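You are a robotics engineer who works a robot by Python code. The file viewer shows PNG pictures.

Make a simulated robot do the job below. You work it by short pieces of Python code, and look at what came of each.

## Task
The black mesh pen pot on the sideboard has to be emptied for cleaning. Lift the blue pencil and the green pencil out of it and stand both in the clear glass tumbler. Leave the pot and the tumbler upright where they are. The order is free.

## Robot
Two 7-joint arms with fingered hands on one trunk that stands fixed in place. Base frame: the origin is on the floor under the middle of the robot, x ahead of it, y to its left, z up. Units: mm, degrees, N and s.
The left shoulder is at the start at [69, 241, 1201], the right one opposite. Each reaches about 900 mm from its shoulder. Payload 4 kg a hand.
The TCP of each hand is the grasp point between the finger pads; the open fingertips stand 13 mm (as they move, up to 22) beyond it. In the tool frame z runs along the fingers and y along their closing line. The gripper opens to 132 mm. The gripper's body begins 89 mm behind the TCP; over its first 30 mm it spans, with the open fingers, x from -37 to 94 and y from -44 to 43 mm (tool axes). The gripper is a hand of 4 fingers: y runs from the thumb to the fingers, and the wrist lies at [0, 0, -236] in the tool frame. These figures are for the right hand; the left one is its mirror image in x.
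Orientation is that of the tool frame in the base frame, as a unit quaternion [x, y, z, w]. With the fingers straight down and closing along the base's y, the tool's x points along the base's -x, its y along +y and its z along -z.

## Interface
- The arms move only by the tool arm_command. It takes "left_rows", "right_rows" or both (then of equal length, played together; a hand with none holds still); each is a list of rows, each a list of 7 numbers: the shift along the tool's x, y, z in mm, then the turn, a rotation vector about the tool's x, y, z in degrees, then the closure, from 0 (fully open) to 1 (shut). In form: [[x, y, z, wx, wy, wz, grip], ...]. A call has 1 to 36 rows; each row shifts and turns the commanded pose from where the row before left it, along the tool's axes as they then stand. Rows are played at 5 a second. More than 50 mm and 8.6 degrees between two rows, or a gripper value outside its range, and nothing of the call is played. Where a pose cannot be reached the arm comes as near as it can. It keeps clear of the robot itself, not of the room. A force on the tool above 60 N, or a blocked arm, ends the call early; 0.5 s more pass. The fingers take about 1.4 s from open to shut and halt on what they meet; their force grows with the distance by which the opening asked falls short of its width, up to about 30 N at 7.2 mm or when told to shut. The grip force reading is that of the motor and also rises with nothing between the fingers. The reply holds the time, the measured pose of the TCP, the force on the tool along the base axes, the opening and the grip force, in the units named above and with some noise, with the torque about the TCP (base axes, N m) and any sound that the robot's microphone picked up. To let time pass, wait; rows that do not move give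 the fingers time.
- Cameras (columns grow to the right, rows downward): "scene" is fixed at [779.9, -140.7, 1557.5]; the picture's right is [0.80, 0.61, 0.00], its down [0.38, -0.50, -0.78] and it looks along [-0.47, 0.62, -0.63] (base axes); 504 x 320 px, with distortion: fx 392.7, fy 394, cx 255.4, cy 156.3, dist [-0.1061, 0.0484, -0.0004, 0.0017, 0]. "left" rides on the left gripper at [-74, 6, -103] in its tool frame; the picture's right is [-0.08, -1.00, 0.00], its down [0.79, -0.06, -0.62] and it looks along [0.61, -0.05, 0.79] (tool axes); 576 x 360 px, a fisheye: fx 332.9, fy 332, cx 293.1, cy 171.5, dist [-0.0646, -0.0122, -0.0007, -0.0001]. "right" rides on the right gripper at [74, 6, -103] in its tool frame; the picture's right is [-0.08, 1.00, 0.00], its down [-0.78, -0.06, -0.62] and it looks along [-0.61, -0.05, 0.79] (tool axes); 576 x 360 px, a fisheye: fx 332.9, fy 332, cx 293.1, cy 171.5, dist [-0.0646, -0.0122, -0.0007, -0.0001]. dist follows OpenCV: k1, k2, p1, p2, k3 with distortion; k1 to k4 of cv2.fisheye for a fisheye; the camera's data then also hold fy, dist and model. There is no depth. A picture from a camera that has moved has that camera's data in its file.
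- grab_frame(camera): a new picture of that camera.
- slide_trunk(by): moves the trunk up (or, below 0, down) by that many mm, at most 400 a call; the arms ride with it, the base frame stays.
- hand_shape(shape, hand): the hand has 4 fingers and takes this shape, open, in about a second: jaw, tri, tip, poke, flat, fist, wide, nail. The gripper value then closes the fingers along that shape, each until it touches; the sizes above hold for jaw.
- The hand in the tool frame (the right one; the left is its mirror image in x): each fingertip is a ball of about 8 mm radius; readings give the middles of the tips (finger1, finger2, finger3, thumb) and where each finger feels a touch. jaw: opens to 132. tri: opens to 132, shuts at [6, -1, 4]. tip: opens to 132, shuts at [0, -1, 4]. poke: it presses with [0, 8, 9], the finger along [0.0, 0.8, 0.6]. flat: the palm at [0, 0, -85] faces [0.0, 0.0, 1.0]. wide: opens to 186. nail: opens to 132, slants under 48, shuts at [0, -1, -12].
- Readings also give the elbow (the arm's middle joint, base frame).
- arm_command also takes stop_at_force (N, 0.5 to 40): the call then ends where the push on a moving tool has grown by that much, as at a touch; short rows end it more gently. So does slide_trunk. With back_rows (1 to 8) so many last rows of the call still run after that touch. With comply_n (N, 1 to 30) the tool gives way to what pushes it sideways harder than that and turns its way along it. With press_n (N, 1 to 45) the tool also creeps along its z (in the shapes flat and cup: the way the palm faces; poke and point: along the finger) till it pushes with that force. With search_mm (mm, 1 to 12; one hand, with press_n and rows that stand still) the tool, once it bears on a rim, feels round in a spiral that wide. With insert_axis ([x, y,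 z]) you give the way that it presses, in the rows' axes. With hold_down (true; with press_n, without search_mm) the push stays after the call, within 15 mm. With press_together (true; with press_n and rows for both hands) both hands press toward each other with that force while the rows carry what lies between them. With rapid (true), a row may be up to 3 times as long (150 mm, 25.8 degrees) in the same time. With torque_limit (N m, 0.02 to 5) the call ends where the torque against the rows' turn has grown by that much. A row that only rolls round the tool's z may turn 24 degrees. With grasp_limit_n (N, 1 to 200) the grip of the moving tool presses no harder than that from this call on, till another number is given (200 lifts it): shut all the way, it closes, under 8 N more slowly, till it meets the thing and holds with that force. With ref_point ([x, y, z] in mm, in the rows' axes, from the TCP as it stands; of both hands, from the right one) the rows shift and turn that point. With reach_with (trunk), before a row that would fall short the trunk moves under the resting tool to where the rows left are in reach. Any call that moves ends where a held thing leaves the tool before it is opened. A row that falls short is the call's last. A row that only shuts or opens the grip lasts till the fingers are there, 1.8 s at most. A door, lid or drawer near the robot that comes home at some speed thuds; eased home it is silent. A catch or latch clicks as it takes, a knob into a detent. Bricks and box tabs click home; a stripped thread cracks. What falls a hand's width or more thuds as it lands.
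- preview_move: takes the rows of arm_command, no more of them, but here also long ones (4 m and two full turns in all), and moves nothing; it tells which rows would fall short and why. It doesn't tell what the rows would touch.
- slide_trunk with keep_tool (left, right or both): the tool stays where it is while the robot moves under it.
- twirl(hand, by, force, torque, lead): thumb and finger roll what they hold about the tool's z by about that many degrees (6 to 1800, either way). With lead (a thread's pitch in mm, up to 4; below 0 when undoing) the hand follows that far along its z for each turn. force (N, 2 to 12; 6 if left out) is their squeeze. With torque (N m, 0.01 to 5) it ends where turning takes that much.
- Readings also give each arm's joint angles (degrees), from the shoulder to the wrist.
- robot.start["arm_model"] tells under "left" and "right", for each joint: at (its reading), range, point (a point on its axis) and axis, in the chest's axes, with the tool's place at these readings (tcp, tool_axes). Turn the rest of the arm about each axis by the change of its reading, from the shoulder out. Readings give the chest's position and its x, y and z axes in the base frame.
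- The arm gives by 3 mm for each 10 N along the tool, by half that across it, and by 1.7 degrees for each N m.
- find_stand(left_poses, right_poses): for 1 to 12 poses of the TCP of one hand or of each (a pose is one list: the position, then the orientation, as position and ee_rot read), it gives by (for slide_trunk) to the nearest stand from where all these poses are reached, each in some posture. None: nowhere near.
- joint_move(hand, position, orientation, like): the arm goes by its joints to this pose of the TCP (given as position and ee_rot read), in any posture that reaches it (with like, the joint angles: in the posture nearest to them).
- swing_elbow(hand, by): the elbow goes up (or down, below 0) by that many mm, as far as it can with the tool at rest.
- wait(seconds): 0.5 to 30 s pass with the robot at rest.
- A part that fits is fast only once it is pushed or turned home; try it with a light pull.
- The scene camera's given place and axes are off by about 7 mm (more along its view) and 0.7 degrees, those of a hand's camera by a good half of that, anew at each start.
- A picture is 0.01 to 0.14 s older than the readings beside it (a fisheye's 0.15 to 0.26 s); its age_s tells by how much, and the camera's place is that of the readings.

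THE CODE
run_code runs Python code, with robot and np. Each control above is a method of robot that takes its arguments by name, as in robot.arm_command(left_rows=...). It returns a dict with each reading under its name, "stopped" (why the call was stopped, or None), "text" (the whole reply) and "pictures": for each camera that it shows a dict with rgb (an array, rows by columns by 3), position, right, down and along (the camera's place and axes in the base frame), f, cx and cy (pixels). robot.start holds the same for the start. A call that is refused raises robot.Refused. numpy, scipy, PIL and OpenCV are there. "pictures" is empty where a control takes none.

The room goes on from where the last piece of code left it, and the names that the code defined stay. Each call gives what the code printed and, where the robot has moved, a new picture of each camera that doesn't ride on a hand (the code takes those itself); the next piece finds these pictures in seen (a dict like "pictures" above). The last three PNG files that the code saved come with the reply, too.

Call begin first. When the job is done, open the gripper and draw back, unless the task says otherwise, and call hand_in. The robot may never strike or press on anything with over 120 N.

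Request:
begin()

```text
The code runs in /workdir/runs/start0.
time: 0.0
left_position: [304.3, 435.3, 1168.3]
left_ee_rot: [0.0, 1.0, 0.001, 0.0]
left_wrist_force: [0.0, 0.8, 0.2]
left_torque: [0.0, -0.01, -0.02]
left_finger_gap: 131.6
left_finger_force: 0.0
left_shape: jaw
left_fingertips: [[-22.9, 74.1, 4.8], [-0.5, 74.1, 4.2], [22.8, 73.5, 5.2], [0.4, -75.7, 4.2]]
left_joint angles: [169.6, -15.9, -55.8, 123.6, 23.7, -63.2, 24.2]
left_elbow: [169.0, 171.3, 1521.3]
right_position: [459.4, 29.7, 1148.7]
right_ee_rot: [0.0, 1.0, 0.0, 0.0]
right_wrist_force: [0.4, -0.5, 0.0]
right_torque: [-0.02, 0.04, 0.02]
right_finger_gap: 131.7
right_finger_force: 0.1
right_shape: jaw
right_fingertips: [[23.1, 74.3, 5.0], [-0.6, 74.2, 4.8], [-23.1, 74.2, 4.4], [0.2, -75.1, 4.8]]
right_joint angles: [152.3, -2.1, 48.0, 90.1, -23.8, -67.7, -36.6]
right_elbow: [269.3, -206.0, 1480.7]
trunk travel left (down, up): [-214.0, 137.0]
chest position: [49.2, 1.0, 1202.6]
chest axes: [[0.9972, -0.0002, -0.075], [0.0002, 1.0, 0.0], [0.075, 0.0, 0.9972]]
at 0 s; pictures: scene
```

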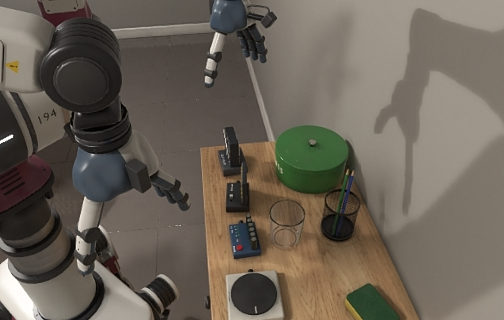

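```python
import numpy as np, cv2, os
from PIL import Image
print(robot.start.keys())
print(robot.start['arm_model'])
def save(p,name,s=2,crop=None):
    im=p['rgb'] if isinstance(p,dict) else p
    if crop: im=im[crop[1]:crop[3],crop[0]:crop[2]]
    im=cv2.resize(im,None,fx=s,fy=s,interpolation=cv2.INTER_CUBIC)
    Image.fromarray(im).save(name)
P={}
for c in ['scene','left','right']:
    r=robot.grab_frame(camera=c)
    P[c]=r['pictures'][c]
    print({k:v for k,v in P[c].items() if k!='rgb'})
    save(P[c],c+'.png',2 if c!='scene' else 3)
```

```text
dict_keys(['stopped', 'text', 'time', 'left_position', 'left_ee_rot', 'left_wrist_force', 'left_torque', 'left_finger_gap', 'left_finger_force', 'left_shape', 'left_fingertips', 'left_joint angles', 'left_elbow', 'right_position', 'right_ee_rot', 'right_wrist_force', 'right_torque', 'right_finger_gap', 'right_finger_force', 'right_shape', 'right_fingertips', 'right_joint angles', 'right_elbow', 'trunk travel left (down, up)', 'chest position', 'chest axes', 'pictures', 'arm_model'])
{'left': {'at': [169.6, -15.92, -55.75, 123.64, 23.75, -63.16, 24.18], 'range': [[-66.0, 170.0], [-23.0, 147.0], [-147.0, 147.0], [2.0, 144.0], [-164.0, 164.0], [-115.0, 115.0], [-172.0, 172.0]], 'point': [[20.0, 170.2, 0.0], [20.0, 241.2, 0.0], [37.9, 212.9, 97.4], [97.7, 171.2, 328.3], [152.5, 260.2, 311.4], [238.4, 435.5, 220.3], [242.5, 435.4, 165.5]], 'axis': [[0.0, -1.0, 0.0], [-0.9836, 0.0, 0.1806], [-0.1736, 0.2744, -0.9458], [-0.7851, 0.5412, 0.3011], [-0.3987, -0.8138, 0.4229], [0.9095, -0.41, 0.0686], [-0.0751, 0.0001, 0.9972]], 'slides': [False, False, False, False, False, False, False], 'tcp': [256.2, 435.4, -15.3], 'tool_axes': [[-0.9972, 0.0004, -0.0751], [0.0005, 1.0, -0.0001], [0.0751, -0.0001, -0.9972]]}, 'right': {'at': [152.26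, -2.13, 47.99, 90.1, -23.79, -67.66, -36.61], 'range': [[-66.0, 170.0], [-23.0, 147.0], [-147.0, 147.0], [2.0, 144.0], [-164.0, 164.0], [-115.0, 115.0], [-172.0, 172.0]], 'point': [[20.0, -170.2, 0.0], [20.0, -241.2, 0.0], [67.9, -237.4, 91.1], [197.3, -205.9, 293.3], [270.1, -129.4, 286.0], [394.8, 30.5, 213.3], [398.9, 30.5, 158.5]], 'axis': [[0.0, -1.0, 0.0], [0.8851, 0.0, -0.4655], [0.4651, 0.0371, 0.8845], [-0.6692, 0.6688, 0.3239], [0.5787, 0.7424, -0.3375], [0.8004, -0.5965, 0.0602], [0.0751, 0.0001, -0.9972]], 'slides': [False, False, False, False, False, False, False], 'tcp': [412.5, 30.5, -22.4], 'tool_axes': [[-0.9972, 0.0002, -0.0751], [0.0002, 1.0, 0.0001], [0.0751, 0.0001, -0.9972]]}}
{'position': array([ 779.9, -140.7, 1557.5]), 'right': array([0.7953, 0.6062, 0.    ]), 'down': array([ 0.3828, -0.5022, -0.7754]), 'along': array([-0.47  ,  0.6167, -0.6314]), 'f': 392.7, 'cx': 255.4, 'cy': 156.3, 'fy': 394.0, 'dist': array([-0.1061,  0.0484, -0.0004,  0.0017,  0.    ]), 'model': 'radial', 'age_s': 0.051}
{'position': array([ 377. ,  440.3, 1271.3]), 'right': array([ 7.750e-02, -9.969e-01,  1.000e-04]), 'down': array([-0.7853, -0.061 ,  0.6162]), 'along': array([-0.6143, -0.0478, -0.7876]), 'f': 332.9, 'cx': 293.1, 'cy': 171.5, 'fy': 332.0, 'dist': array([-0.0646, -0.0122, -0.0007, -0.0001]), 'model': 'fisheye', 'age_s': 0.258}
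{'position': array([ 385.4,   37.2, 1252.5]), 'right': array([7.860e-02, 9.969e-01, 1.000e-04]), 'down': array([ 0.7848, -0.0619,  0.6166]), 'along': array([ 0.6148, -0.0484, -0.7873]), 'f': 332.9, 'cx': 293.1, 'cy': 171.5, 'fy': 332.0, 'dist': array([-0.0646, -0.0122, -0.0007, -0.0001]), 'model': 'fisheye', 'age_s': 0.174}
at 0 s; pictures: scene.png, left.png, right.png
```

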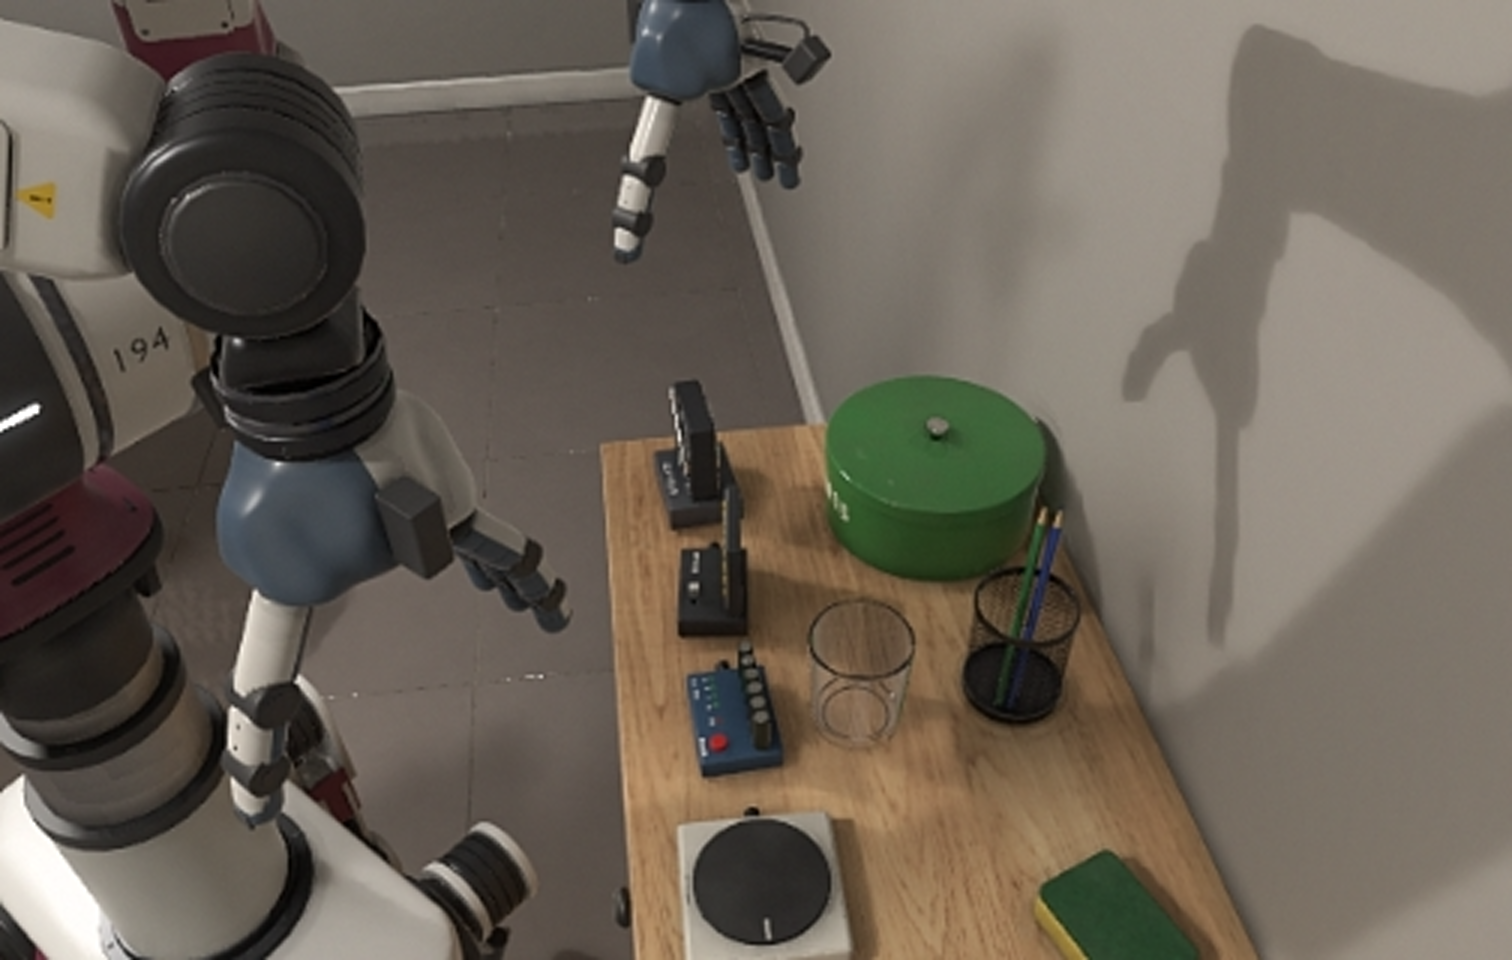

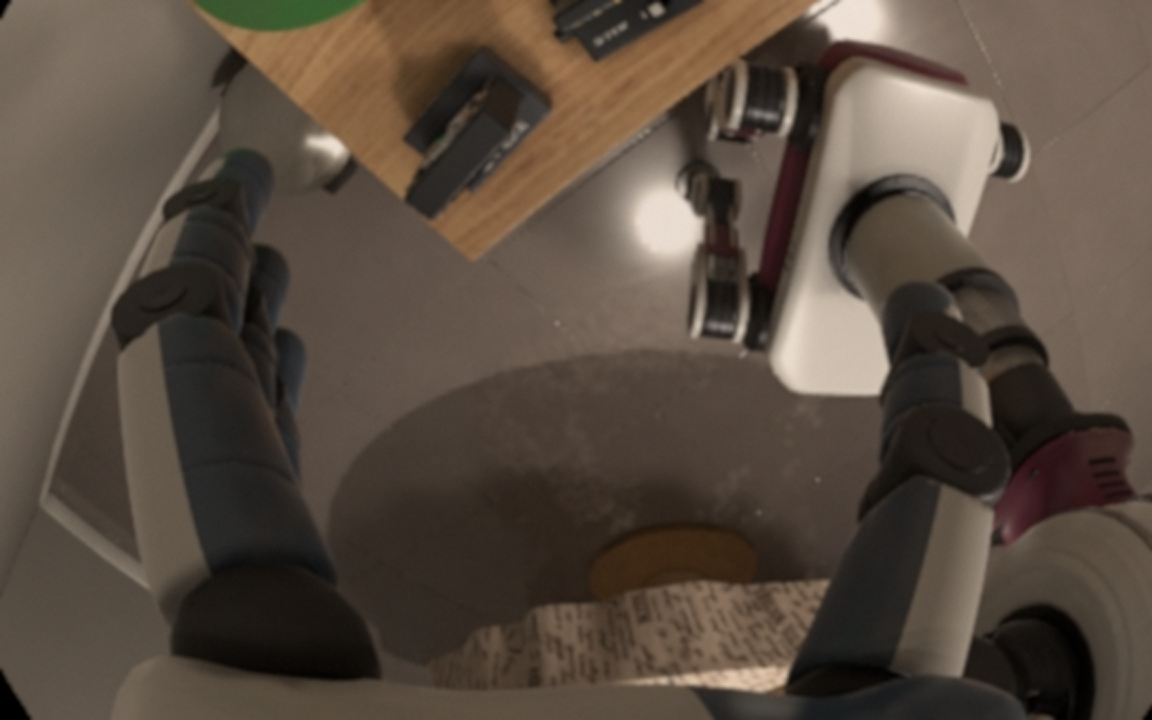

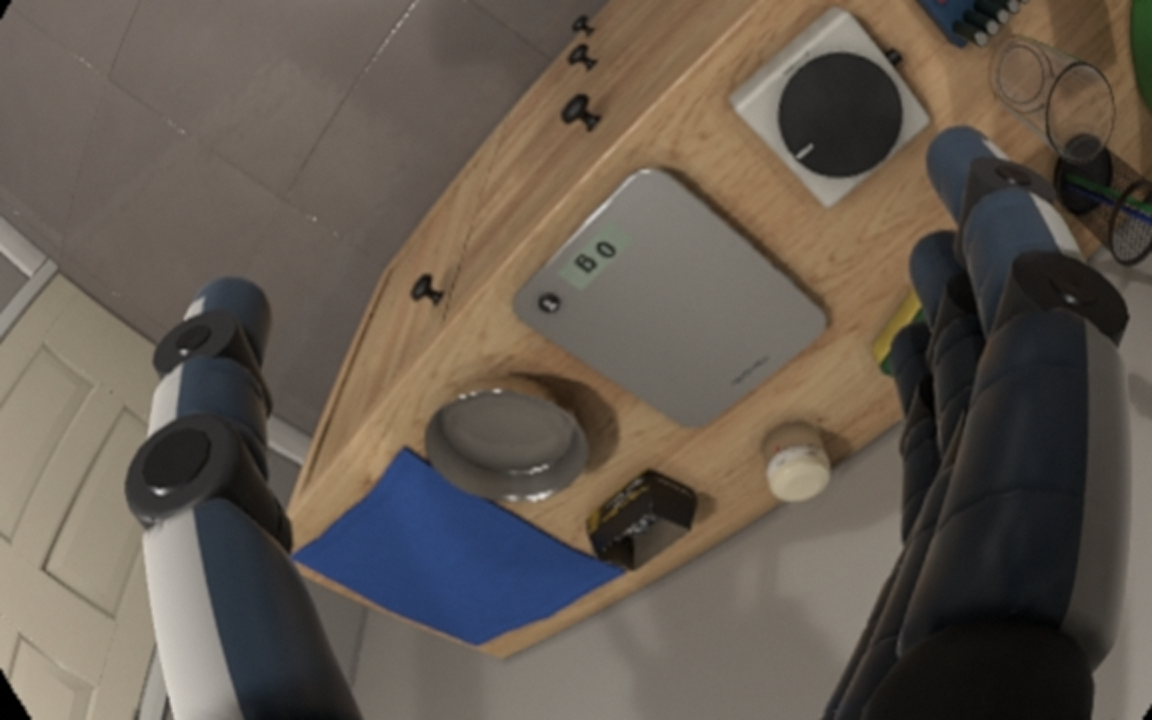

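```python
from scipy.spatial.transform import Rotation as Rot
def Km(p): return np.array([[p['f'],0,p['cx']],[0,p['fy'],p['cy']],[0,0,1.]])
def Rm(p): return np.array([p['right'],p['down'],p['along']]).T
def ray(p,uv):
    a=np.array(uv,float).reshape(1,1,2)
    if p['model']=='fisheye':
        n=cv2.fisheye.undistortPoints(a,Km(p),np.array(p['dist'],float)).ravel()
    else:
        n=cv2.undistortPoints(a,Km(p),np.array(p['dist'],float)).ravel()
    d=Rm(p)@np.array([n[0],n[1],1.]); return np.array(p['position'],float),d/np.linalg.norm(d)
def proj(p,X):
    X=np.array(X,float).reshape(-1,3)
    c=(X-p['position'])@Rm(p)
    if p['model']=='fisheye':
        r=np.hypot(c[:,0],c[:,1]); th=np.arctan2(r,c[:,2]); k=p['dist']
        td=th*(1+k[0]*th**2+k[1]*th**4+k[2]*th**6+k[3]*th**8)
        s=td/np.maximum(r,1e-9)
        return np.c_[p['f']*c[:,0]*s+p['cx'],p['fy']*c[:,1]*s+p['cy']]
    return cv2.projectPoints(c.reshape(-1,1,3),np.zeros(3),np.zeros(3),Km(p),np.array(p['dist'],float))[0].reshape(-1,2)
def tri(obs):
    A=np.zeros((3,3));b=np.zeros(3);rs=[ray(p,uv) for p,uv in obs]
    for o,d in rs:
        M=np.eye(3)-np.outer(d,d);A+=M;b+=M@o
    X=np.linalg.solve(A,b)
    return X.round(1),[round(float(np.linalg.norm(np.cross(X-o,d))),1) for o,d in rs]
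def onz(p,uv,z):
    o,d=ray(p,uv); return (o+d*(z-o[2])/d[2]).round(1)
S,L,R=P['scene'],P['left'],P['right']
print('tumbler base',tri([(S,(856/3,712/3)),(R,(1020/2,72/2))]))
print('tumbler rim',tri([(S,(861/3,641/3)),(R,(1081/2,112/2))]))
print('pot base',tri([(S,(1013/3,683/3)),(R,(1083/2,174/2))]))
print('dial mark',tri([(S,(767/3,930/3)),(R,(804/2,153/2))]))
print('table corner',tri([(S,(601/3,445/3)),(L,(474/2,261/2))]))
save(S,'a.png',8,(255,155,385,255))
save(R,'b.png',6,(466,0,576,150))
```

```text
tumbler base (array([478.6, 366.9, 831.2]), [4.5, 4.5])
tumbler rim (array([479.5, 366. , 914.7]), [3.6, 3.6])
pot base (array([562.6, 468.3, 828.8]), [5.0, 5.0])
dial mark (array([544.6, 167.4, 862.9]), [1.0, 1.0])
table corner (array([ 91.6, 504.3, 824.3]), [11.2, 11.2])
at 0 s; pictures: a.png, b.png
```

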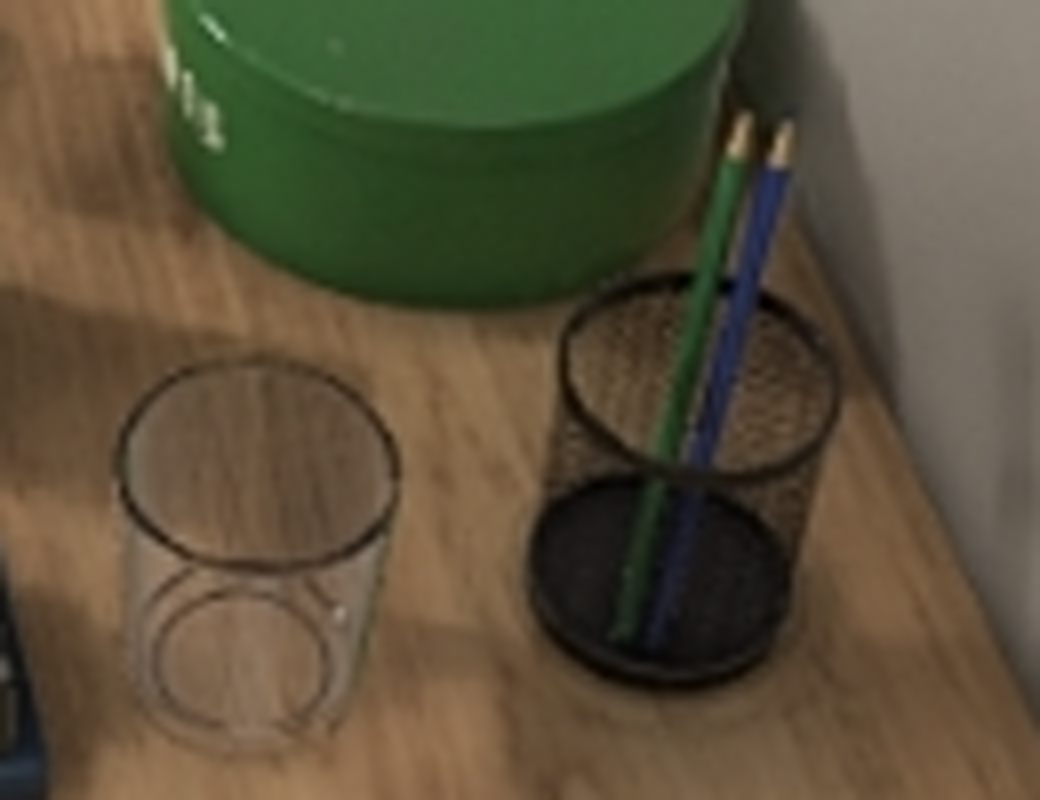

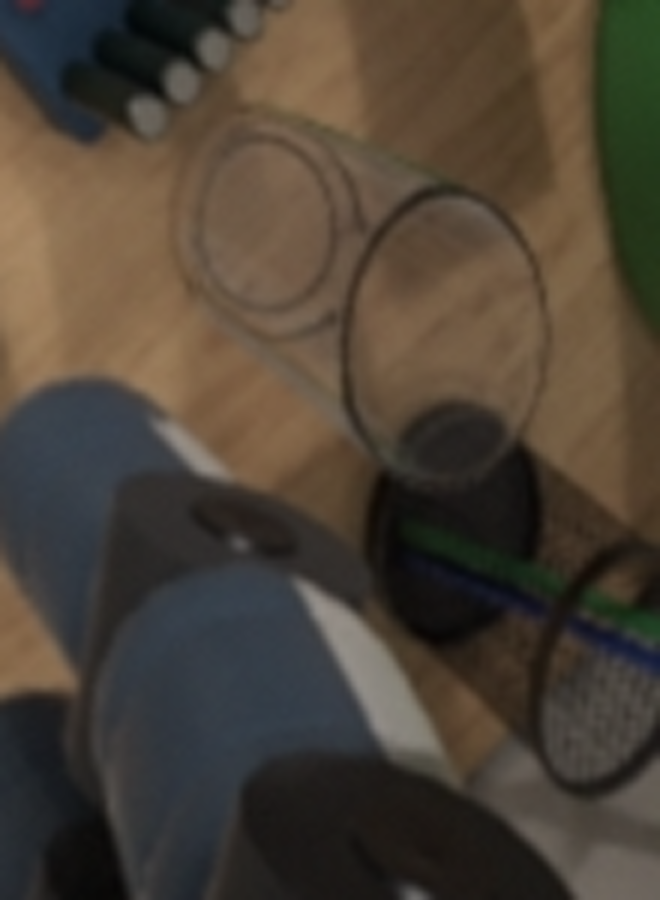

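```python
for uv in [(1085,595),(1257,958),(601,445),(637,958),(822,425)]:
    print(uv,onz(S,np.array(uv)/3,825))
for uv in [(745,180),(815,420)]:
    print('skirt',onz(S,np.array(uv)/3,40))
def c8(u,v): return (255+(u+.5)/8-.5,155+(v+.5)/8-.5)
for z in [980,1000,1020]:
    print(z,onz(S,c8(745,110),z),onz(S,c8(787,118),z))
print('bottoms',onz(S,c8(622,640),829),onz(S,c8(655,645),829))
for z in [915,925,935]:
    print('rim',z,onz(S,c8(700,378),z),onz(S,c8(562,360),z),onz(S,c8(838,395),z))
print('tin', onz(S,(937/3,428/3),930), onz(S,(937/3,445/3),915), onz(S,(828/3,445/3),915))
```

```text
(1085, 595) [562.6 605.3 825. ]
(1257, 958) [806.6 363.3 825. ]
(601, 445) [ 78.4 503.7 825. ]
(637, 958) [476.  116.7 825. ]
(822, 425) [237.1 666.5 825. ]
skirt [-1212.4  2369.9    40. ]
skirt [-366.9 1537.    40. ]
980 [541.5 515.5 980. ] [552.6 519.6 980. ]
1000 [ 549.7  492.7 1000. ] [ 560.4  496.7 1000. ]
1020 [ 558.  470. 1020.] [ 568.3  473.8 1020. ]
bottoms [560.8 448.  829. ] [569.7 452.3 829. ]
rim 915 [558.1 476.3 915. ] [522.9 458.7 915. ] [592.9 494.  915. ]
rim 925 [561.6 466.7 925. ] [526.9 449.4 925. ] [595.8 484.1 925. ]
rim 935 [565.  457.1 935. ] [530.9 440.1 935. ] [598.7 474.2 935. ]
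tin [398.1 608.9 930. ] [401.9 605.3 915. ] [324.9 546.6 915. ]
at 0 s; pictures: none, as the robot has not moved
```

```python
st={'r':robot.start}
def cur(hand='left'):
    r=st['r']; return np.array(r[hand+'_position'],float),Rot.from_quat(r[hand+'_ee_rot'])
def ori(head,pitch,roll=0):
    h=np.array([np.cos(np.radians(head)),np.sin(np.radians(head)),0]);p=np.radians(pitch)
    z=h*np.cos(p)+np.array([0,0,-np.sin(p)]); y=np.array([-h[1],h[0],0]); x=np.cross(y,z)
    return Rot.from_matrix(np.array([x,y,z]).T)*Rot.from_rotvec([0,0,np.radians(roll)])
def mkrows(p0,R0,p1,R1,grip,step=25,astep=5,n=None):
    p1=np.array(p1,float); rv=(R0.inv()*R1).as_rotvec()
    if n is None: n=int(max(1,np.ceil(np.linalg.norm(p1-p0)/step),np.ceil(np.degrees(np.linalg.norm(rv))/astep)))
    rows=[];Rc=R0
    for i in range(n):
        d=Rc.inv().apply((p1-p0)/n)
        rows.append([*map(float,d),*map(float,np.degrees(rv/n)),float(grip)])
        Rc=Rc*Rot.from_rotvec(rv/n)
    return rows
def show(r,hand='left'):
    print('stopped',r['stopped'],'t',r['time'])
    for k in ['position','ee_rot','wrist_force','finger_gap','finger_force','fingertips','joint angles','elbow']:
        print(' ',k,r.get(hand+'_'+k))
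    ex=[k for k in r if k not in robot.start]
    for k in ex: print(' *',k,r[k])
def go(p1,R1=None,grip=0,step=25,astep=5,hand='left',quiet=False,**kw):
    p0,R0=cur(hand)
    if R1 is None: R1=R0
    rows=mkrows(p0,R0,p1,R1,grip,step,astep)
    r=robot.arm_command(**{hand+'_rows':rows},**kw); st['r']=r
    if not quiet: show(r,hand)
    return r
def prev(p1,R1,hand='left',grip=0):
    p0,R0=cur(hand)
    r=robot.preview_move(**{hand+'_rows':mkrows(p0,R0,p1,R1,grip)}); print(r['text'])
def snap(c='left',name=None,s=2):
    r=robot.grab_frame(camera=c); p=r['pictures'][c]
    if name: save(p,name,s)
    return p
for pitch in [30,45,55]:
    print('pitch',pitch)
    prev([480,460,1120],ori(22,pitch))
    poses=[[*p,*ori(22,pitch).as_quat()] for p in [(480,460,1120),(550,490,975),(550,490,1120),(479,366,1120),(479,366,975)]]
    print(robot.find_stand(left_poses=[list(map(float,p)) for p in poses])['text'])
```

```text
pitch 30
left hand would fall short: row 4, 5, 6, 7, 8, 9, 10, 11, 12, 13 (row 4: the arm would meet the robot's body; short by 11.0 mm and 4.0 degrees; another posture of the arm reaches the last pose; with reach_with the robot looks for a place from which the rows are in reach)
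left fingertips at the last pose, as now bent (base frame): [[466.0, 535.0, 1136.0], [456.0, 530.0, 1117.0], [445.0, 526.0, 1097.0], [511.0, 391.0, 1117.0]]
by: None
pitch 45
every row is in reach
left fingertips at the last pose, as now bent (base frame): [[470.0, 536.0, 1132.0], [455.0, 530.0, 1116.0], [440.0, 524.0, 1099.0], [510.0, 391.0, 1117.0]]
by: 0.0
pitch 55
every row is in reach
left fingertips at the last pose, as now bent (base frame): [[472.0, 537.0, 1128.0], [455.0, 530.0, 1115.0], [437.0, 523.0, 1102.0], [510.0, 390.0, 1116.0]]
by: 0.0
at 0 s; pictures: scene
```

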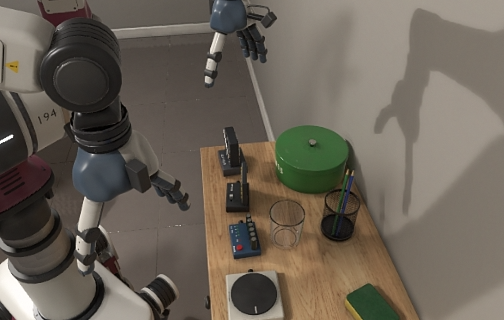

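```python
r=go([500,465,1110],ori(22,45))
V1=snap('left','a.png',2.5)
print(V1['position'],V1['along'])
```

```text
stopped None t 2.6
  position [498.4, 465.7, 1108.8]
  ee_rot [-0.176, 0.907, 0.071, 0.376]
  wrist_force [-0.3, 0.7, -0.5]
  finger_gap 131.6
  finger_force 0.0
  fingertips [[-22.9, 74.1, 4.8], [-0.5, 74.1, 4.2], [22.8, 73.5, 5.2], [0.4, -75.7, 4.2]]
  joint angles [161.0, -7.3, -39.5, 131.3, 119.1, -27.3, -26.6]
  elbow [227.5, 219.4, 1505.8]
 * left joints allow a turn about the tool's z of [50.0, -230.0]
[ 476.4  462.3 1237.2] [ 0.1334 -0.0013 -0.9911]
at 3 s; pictures: scene, a.png
```

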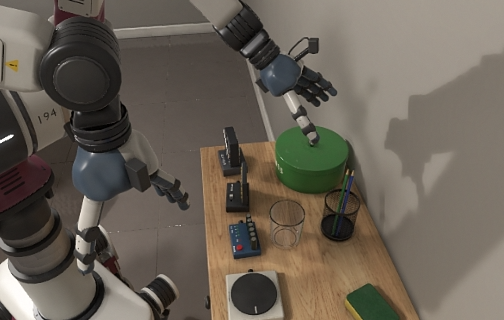

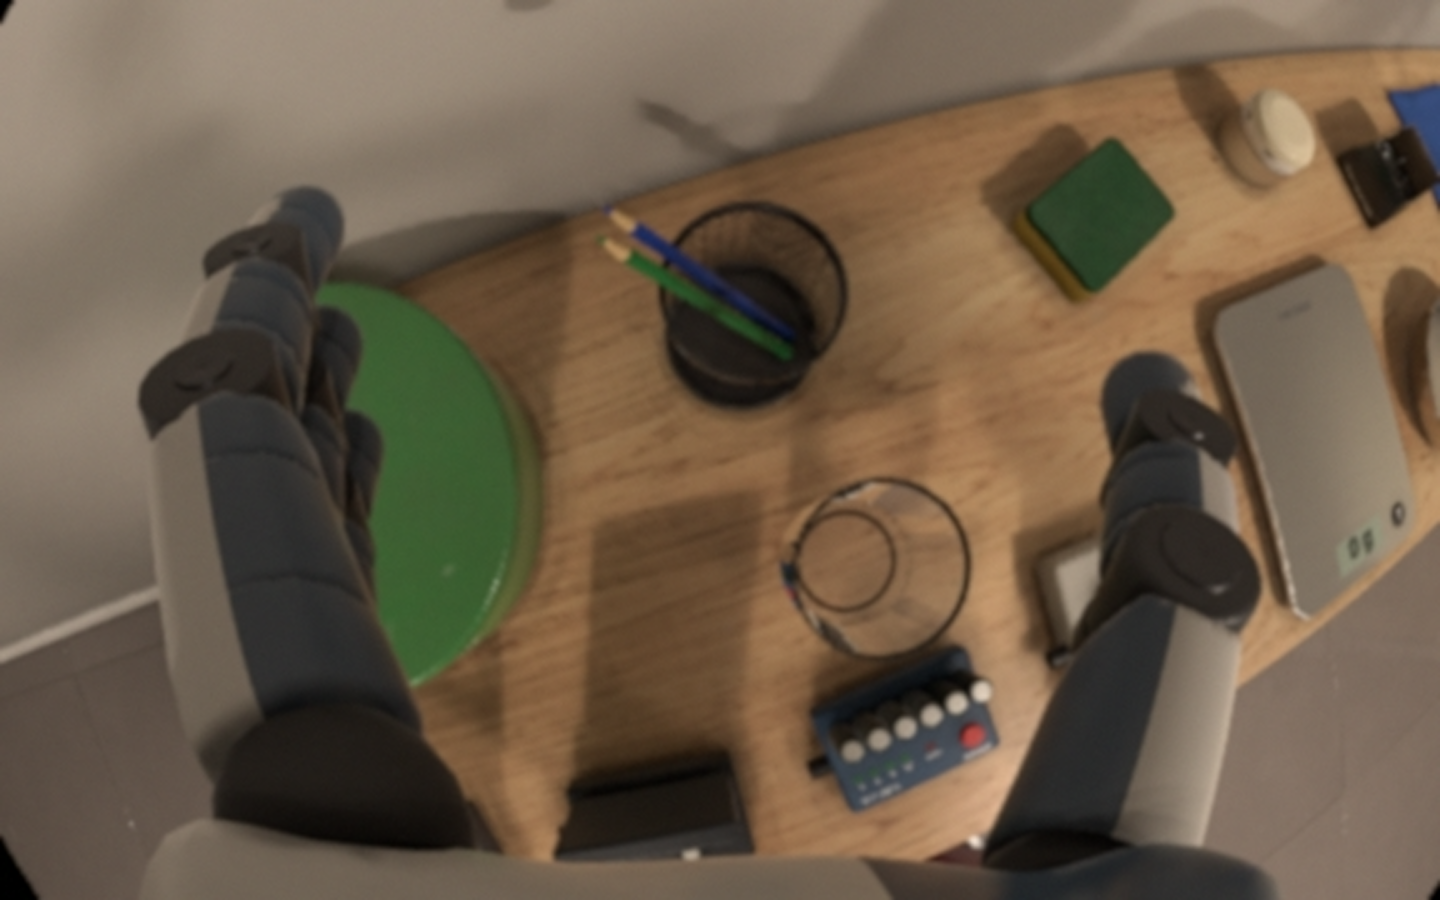

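```python
save(V1,'v1.png',6,(225,60,405,275))
r=go([560,370,1080],ori(22,45),quiet=True); print(r['stopped'],r['left_position'],r['left_joint angles'])
robot.wait(seconds=0.5)
V2=snap('left','v2.png',2.5)
r=go([470,440,1040],ori(22,40),quiet=True); print(r['stopped'],r['left_position'],r['left_joint angles'])
robot.wait(seconds=0.5)
V3=snap('left','v3.png',2.5)
```

```text
None [561.1, 369.8, 1079.5] [155.9, -16.6, -23.5, 127.7, 140.3, -19.3, -28.9]
None [470.7, 440.7, 1041.0] [147.0, -10.7, -38.8, 143.1, 148.8, -49.1, -48.4]
at 7 s; pictures: scene, v1.png, v2.png, v3.png
```

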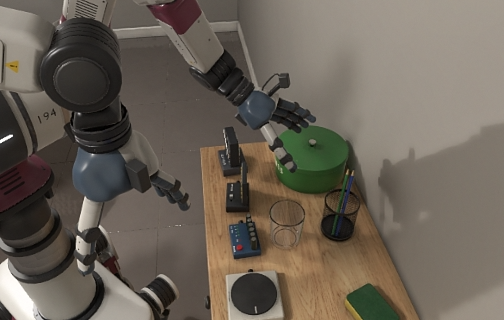

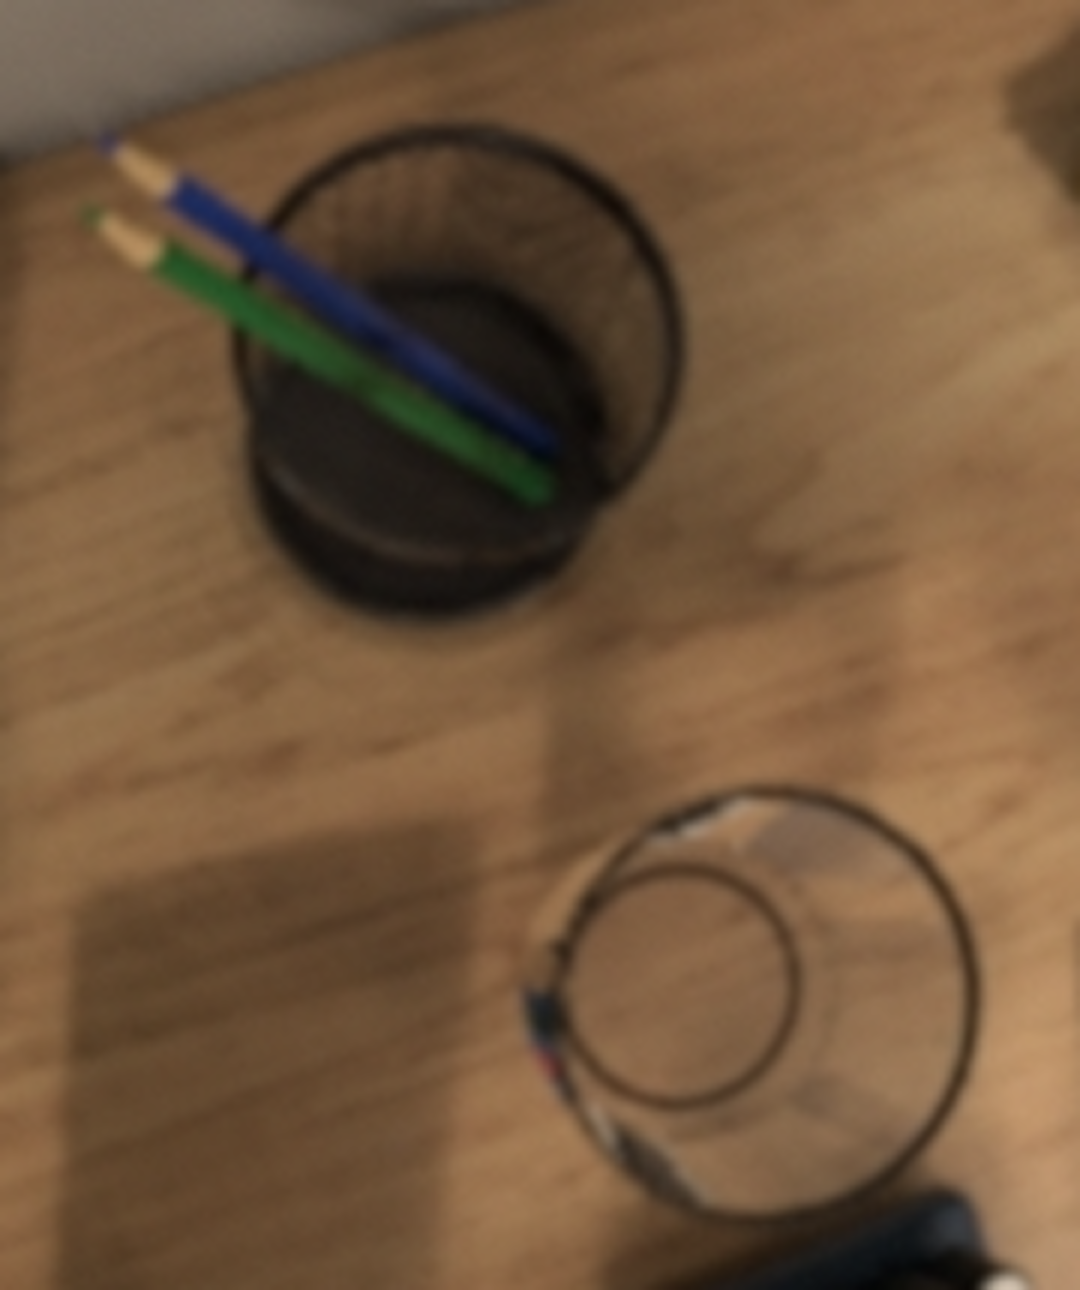

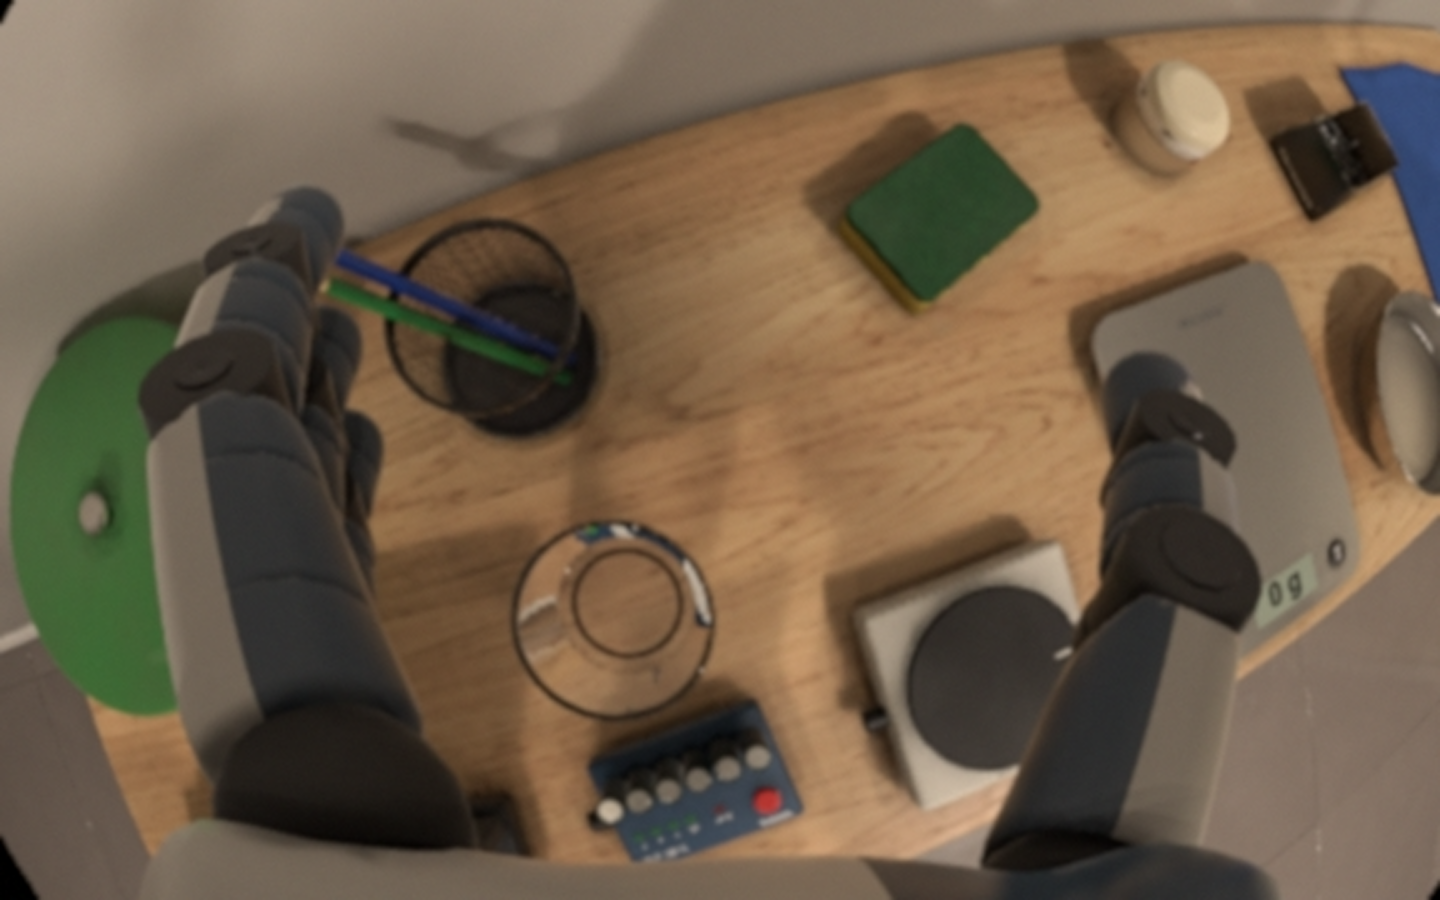

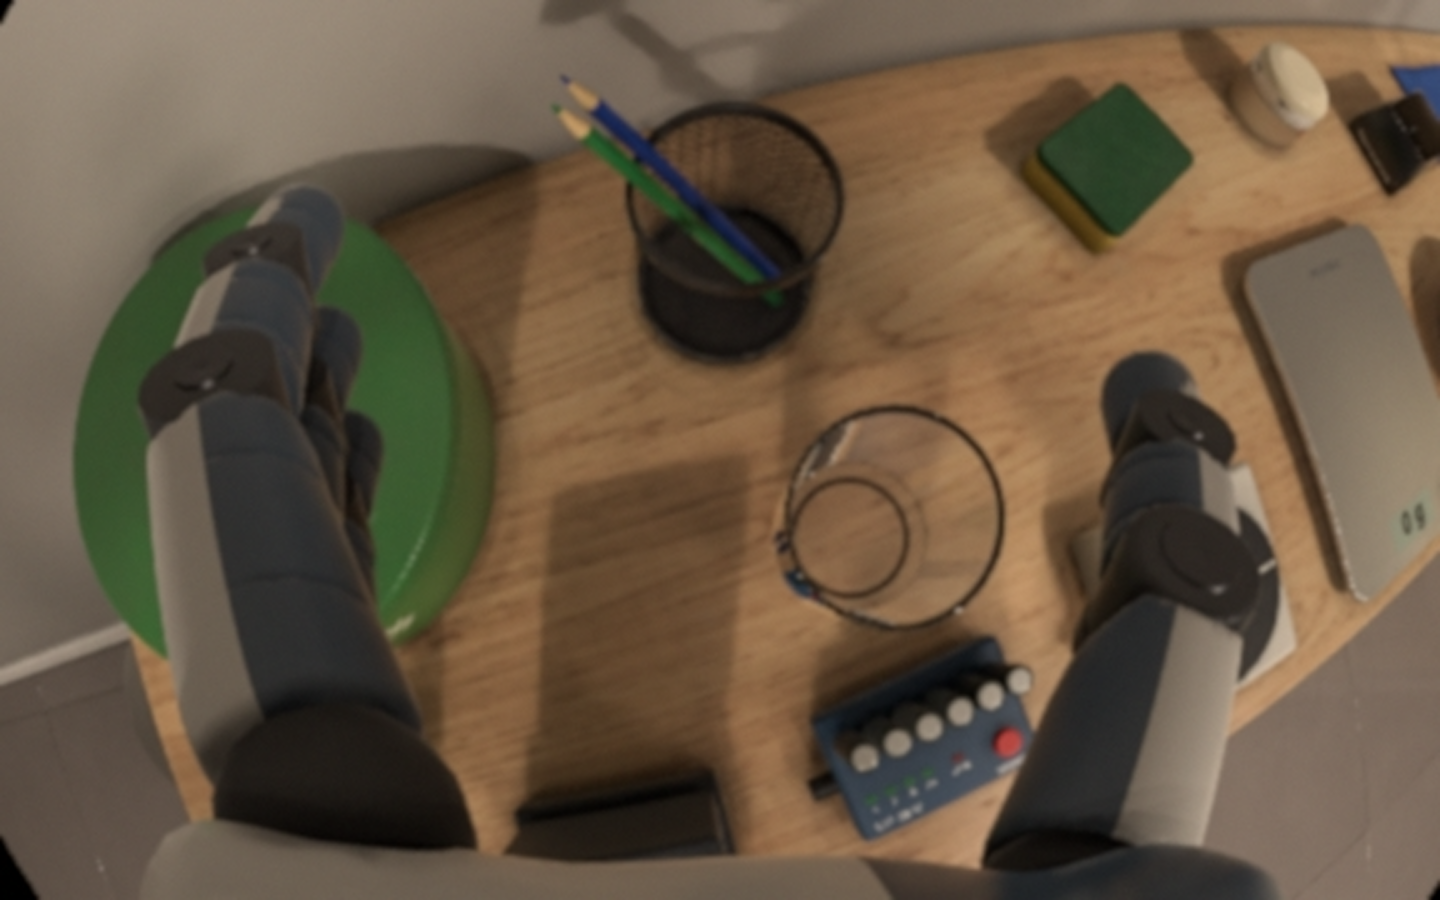

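```python
from scipy.optimize import least_squares
def U(u,v,s=2.5,o=(0,0)): return (o[0]+(u+.5)/s-.5,o[1]+(v+.5)/s-.5)
def U1(u,v): return U(u,v,6,(225,60))
gc=tri([(V1,U1(157,257)),(V2,U(329,288)),(V3,U(585,135))]); print('green collar',gc)
print('green tip',tri([(V1,U1(85,211)),(V3,U(552,105))]))
gb=tri([(V1,U1(545,490)),(V2,U(569,380)),(V3,U(780,301))]); print('green bottom',gb)
bc=tri([(V1,U1(173,190)),(V3,U(594,106))]); print('blue collar',bc)
print('blue tip',tri([(V1,U1(100,137)),(V3,U(561,76))]))
bb=tri([(V1,U1(555,445)),(V2,U(578,364))]); print('blue bottom',bb)
print('with scene', tri([(V1,U1(157,257)),(V3,U(585,135)),(S,c8(735,160))]),tri([(V1,U1(173,190)),(V3,U(594,106)),(S,c8(778,168))]))
def fitc(obs,x0):
    def f(x):
        e=[]
        for p,uvs in obs:
            for uv in uvs:
                o,d=ray(p,uv); q=o+d*(x[2]-o[2])/d[2]; e.append(np.hypot(q[0]-x[0],q[1]-x[1])-x[3])
        return e
    s=least_squares(f,x0); return s.x.round(1),np.round(np.std(s.fun),2)
print('tumbler rim',fitc([(V1,[U1(*a) for a in [(765,791),(975,1000),(770,1220),(560,960),(920,855),(915,1160)]]),
 (V2,[U(*a) for a in [(612,521),(514,620),(714,620),(618,717)]]),
 (V3,[U(*a) for a in [(895,407),(1002,515),(897,628),(789,510)]])],[479,366,915,35]))
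print('tumbler floor',fitc([(V1,[U1(*a) for a in [(678,868),(797,985),(680,1105)]]),
 (V2,[U(*a) for a in [(627,549),(573,603),(682,603),(628,657)]]),
 (V3,[U(*a) for a in [(848,479),(906,538),(850,596),(791,538)]])],[479,366,835,25]))
print('pot rim',fitc([(V1,[U1(*a) for a in [(455,133),(677,345),(238,345),(440,555),(610,190)]]),
 (V2,[U(*a) for a in [(490,223),(389,330),(577,310),(480,415)]]),
 (V3,[U(*a) for a in [(730,106),(841,197),(629,200),(740,291)]])],[562,468,925,40]))
print('red button',tri([(V1,U(972,735)),(V2,U(767,801)),(V3,U(1008,743))]))
print('tin knob',tri([(V2,U(93,512)),(S,(937/3,428/3))]))
print('sponge', tri([(V1,U(1112,139)),(V2,U(964,124)),(V3,U(1122,84))]))
save(V3,'a.png',8,(210,20,345,150))
save(V2,'b.png',8,(120,80,250,180))
```

```text
green collar (array([560.2, 527.4, 928. ]), [2.0, 2.2, 0.6])
green tip (array([561.4, 540.2, 938.2]), [0.1, 0.1])
green bottom (array([581.1, 451.1, 806. ]), [3.1, 2.5, 0.7])
blue collar (array([574.7, 532.5, 924.1]), [0.6, 0.6])
blue tip (array([574.3, 544.5, 936.7]), [0.2, 0.2])
blue bottom (array([591.4, 452. , 804.9]), [4.0, 4.0])
with scene (array([545.7, 516.5, 962.7]), [7.6, 3.4, 4.4]) (array([556.5, 519.7, 962.8]), [6.9, 3.9, 3.3])
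tumbler rim (array([495.3, 377.5, 888.5,  38.9]), np.float64(0.66))
tumbler floor (array([494.6, 377.9, 803.3,  26.5]), np.float64(1.15))
pot rim (array([580.3, 478.5, 891.6,  40.2]), np.float64(1.55))
red button (array([436.4, 277.5, 826.9]), [1.3, 0.9, 0.4])
tin knob (array([444.1, 539.1, 992.5]), [9.3, 9.3])
sponge (array([793.7, 326.5, 829.1]), [4.2, 2.9, 1.7])
at 7 s; pictures: a.png, b.png
```

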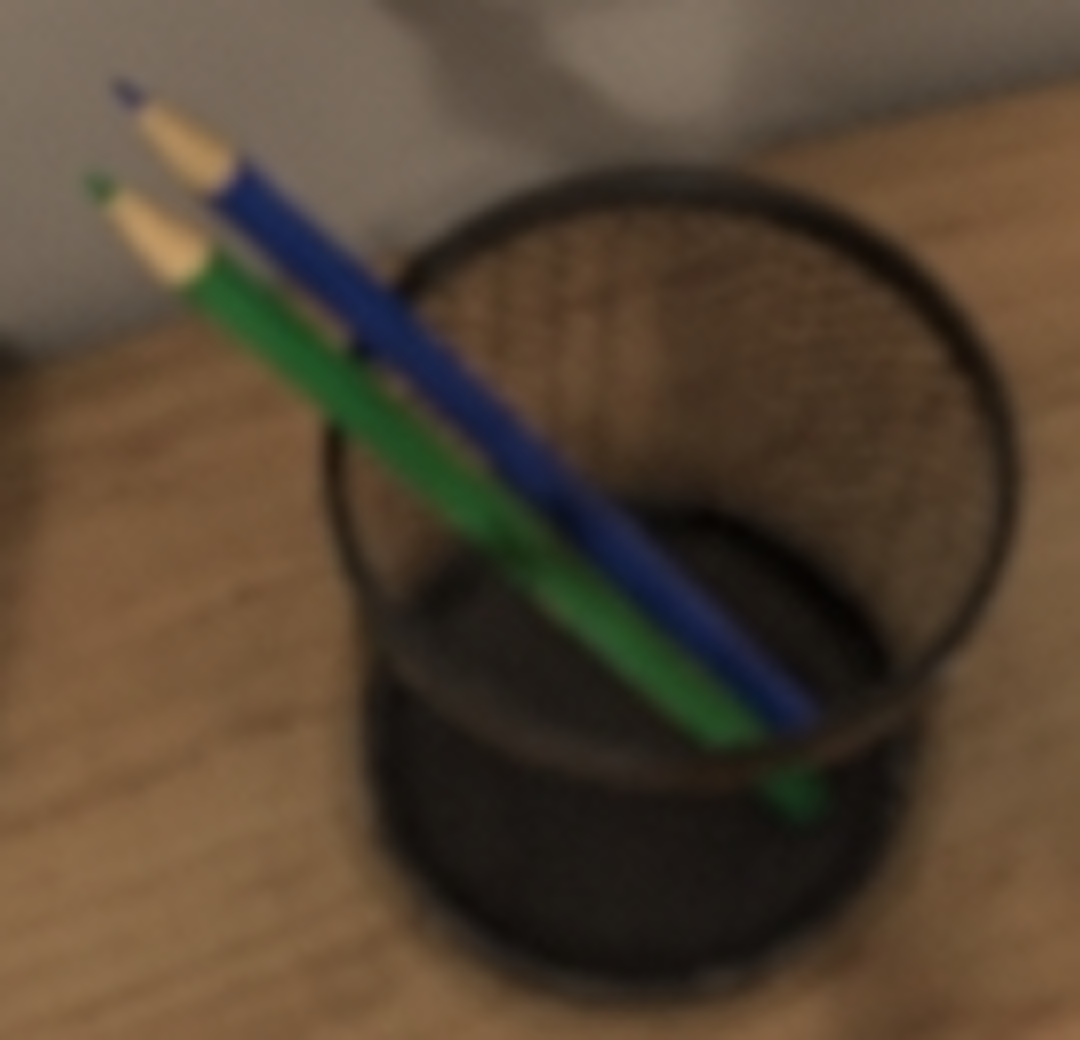

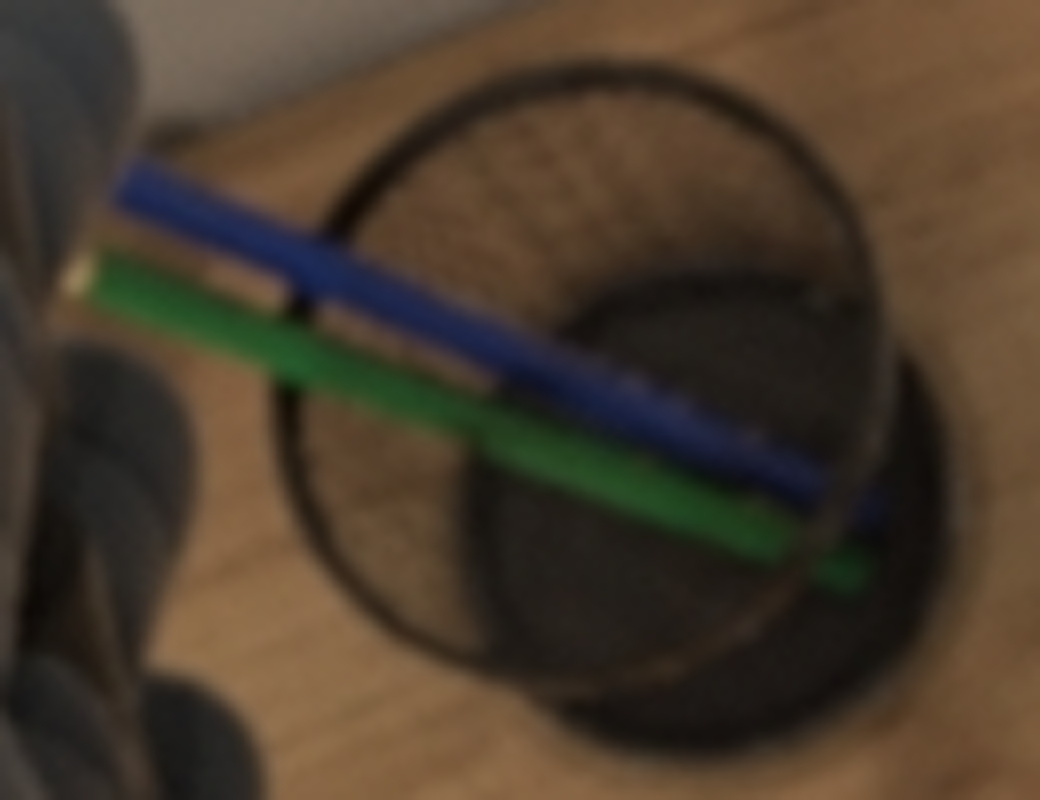

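```python
views=[V2,V3]
def look(p,Rr,name=None,grip=0):
    r=go(p,Rr,grip=grip,quiet=True)
    w=robot.wait(seconds=0.6); st['r']=w
    print(r['stopped'],w['left_position'],w['left_joint angles'])
    v=snap('left',name,2.5); v['tcp']=np.array(w['left_position']); v['q']=w['left_ee_rot']; return v
V4=look([500,465,1110],ori(22,45))
V5=look([520,500,1080],ori(5,55),'a.png')
V6=look([530,440,1040],ori(35,50),'b.png')
V7=look([520,470,1040],ori(15,35),'c.png')
views+= [V4,V5,V6,V7]
```

```text
None [497.9, 463.9, 1110.7] [163.2, -5.3, -37.7, 131.7, 121.7, -24.6, -30.6]
None [522.5, 500.5, 1079.6] [153.9, 3.8, -44.4, 114.8, 82.4, -35.7, -10.5]
None [528.3, 440.4, 1039.4] [146.3, -16.8, -34.1, 126.3, 129.3, -20.3, -9.5]
None [520.2, 468.7, 1039.6] [138.7, -6.9, -44.1, 133.3, 143.7, -58.1, -46.7]
at 16 s; pictures: scene, a.png, b.png, c.png
```

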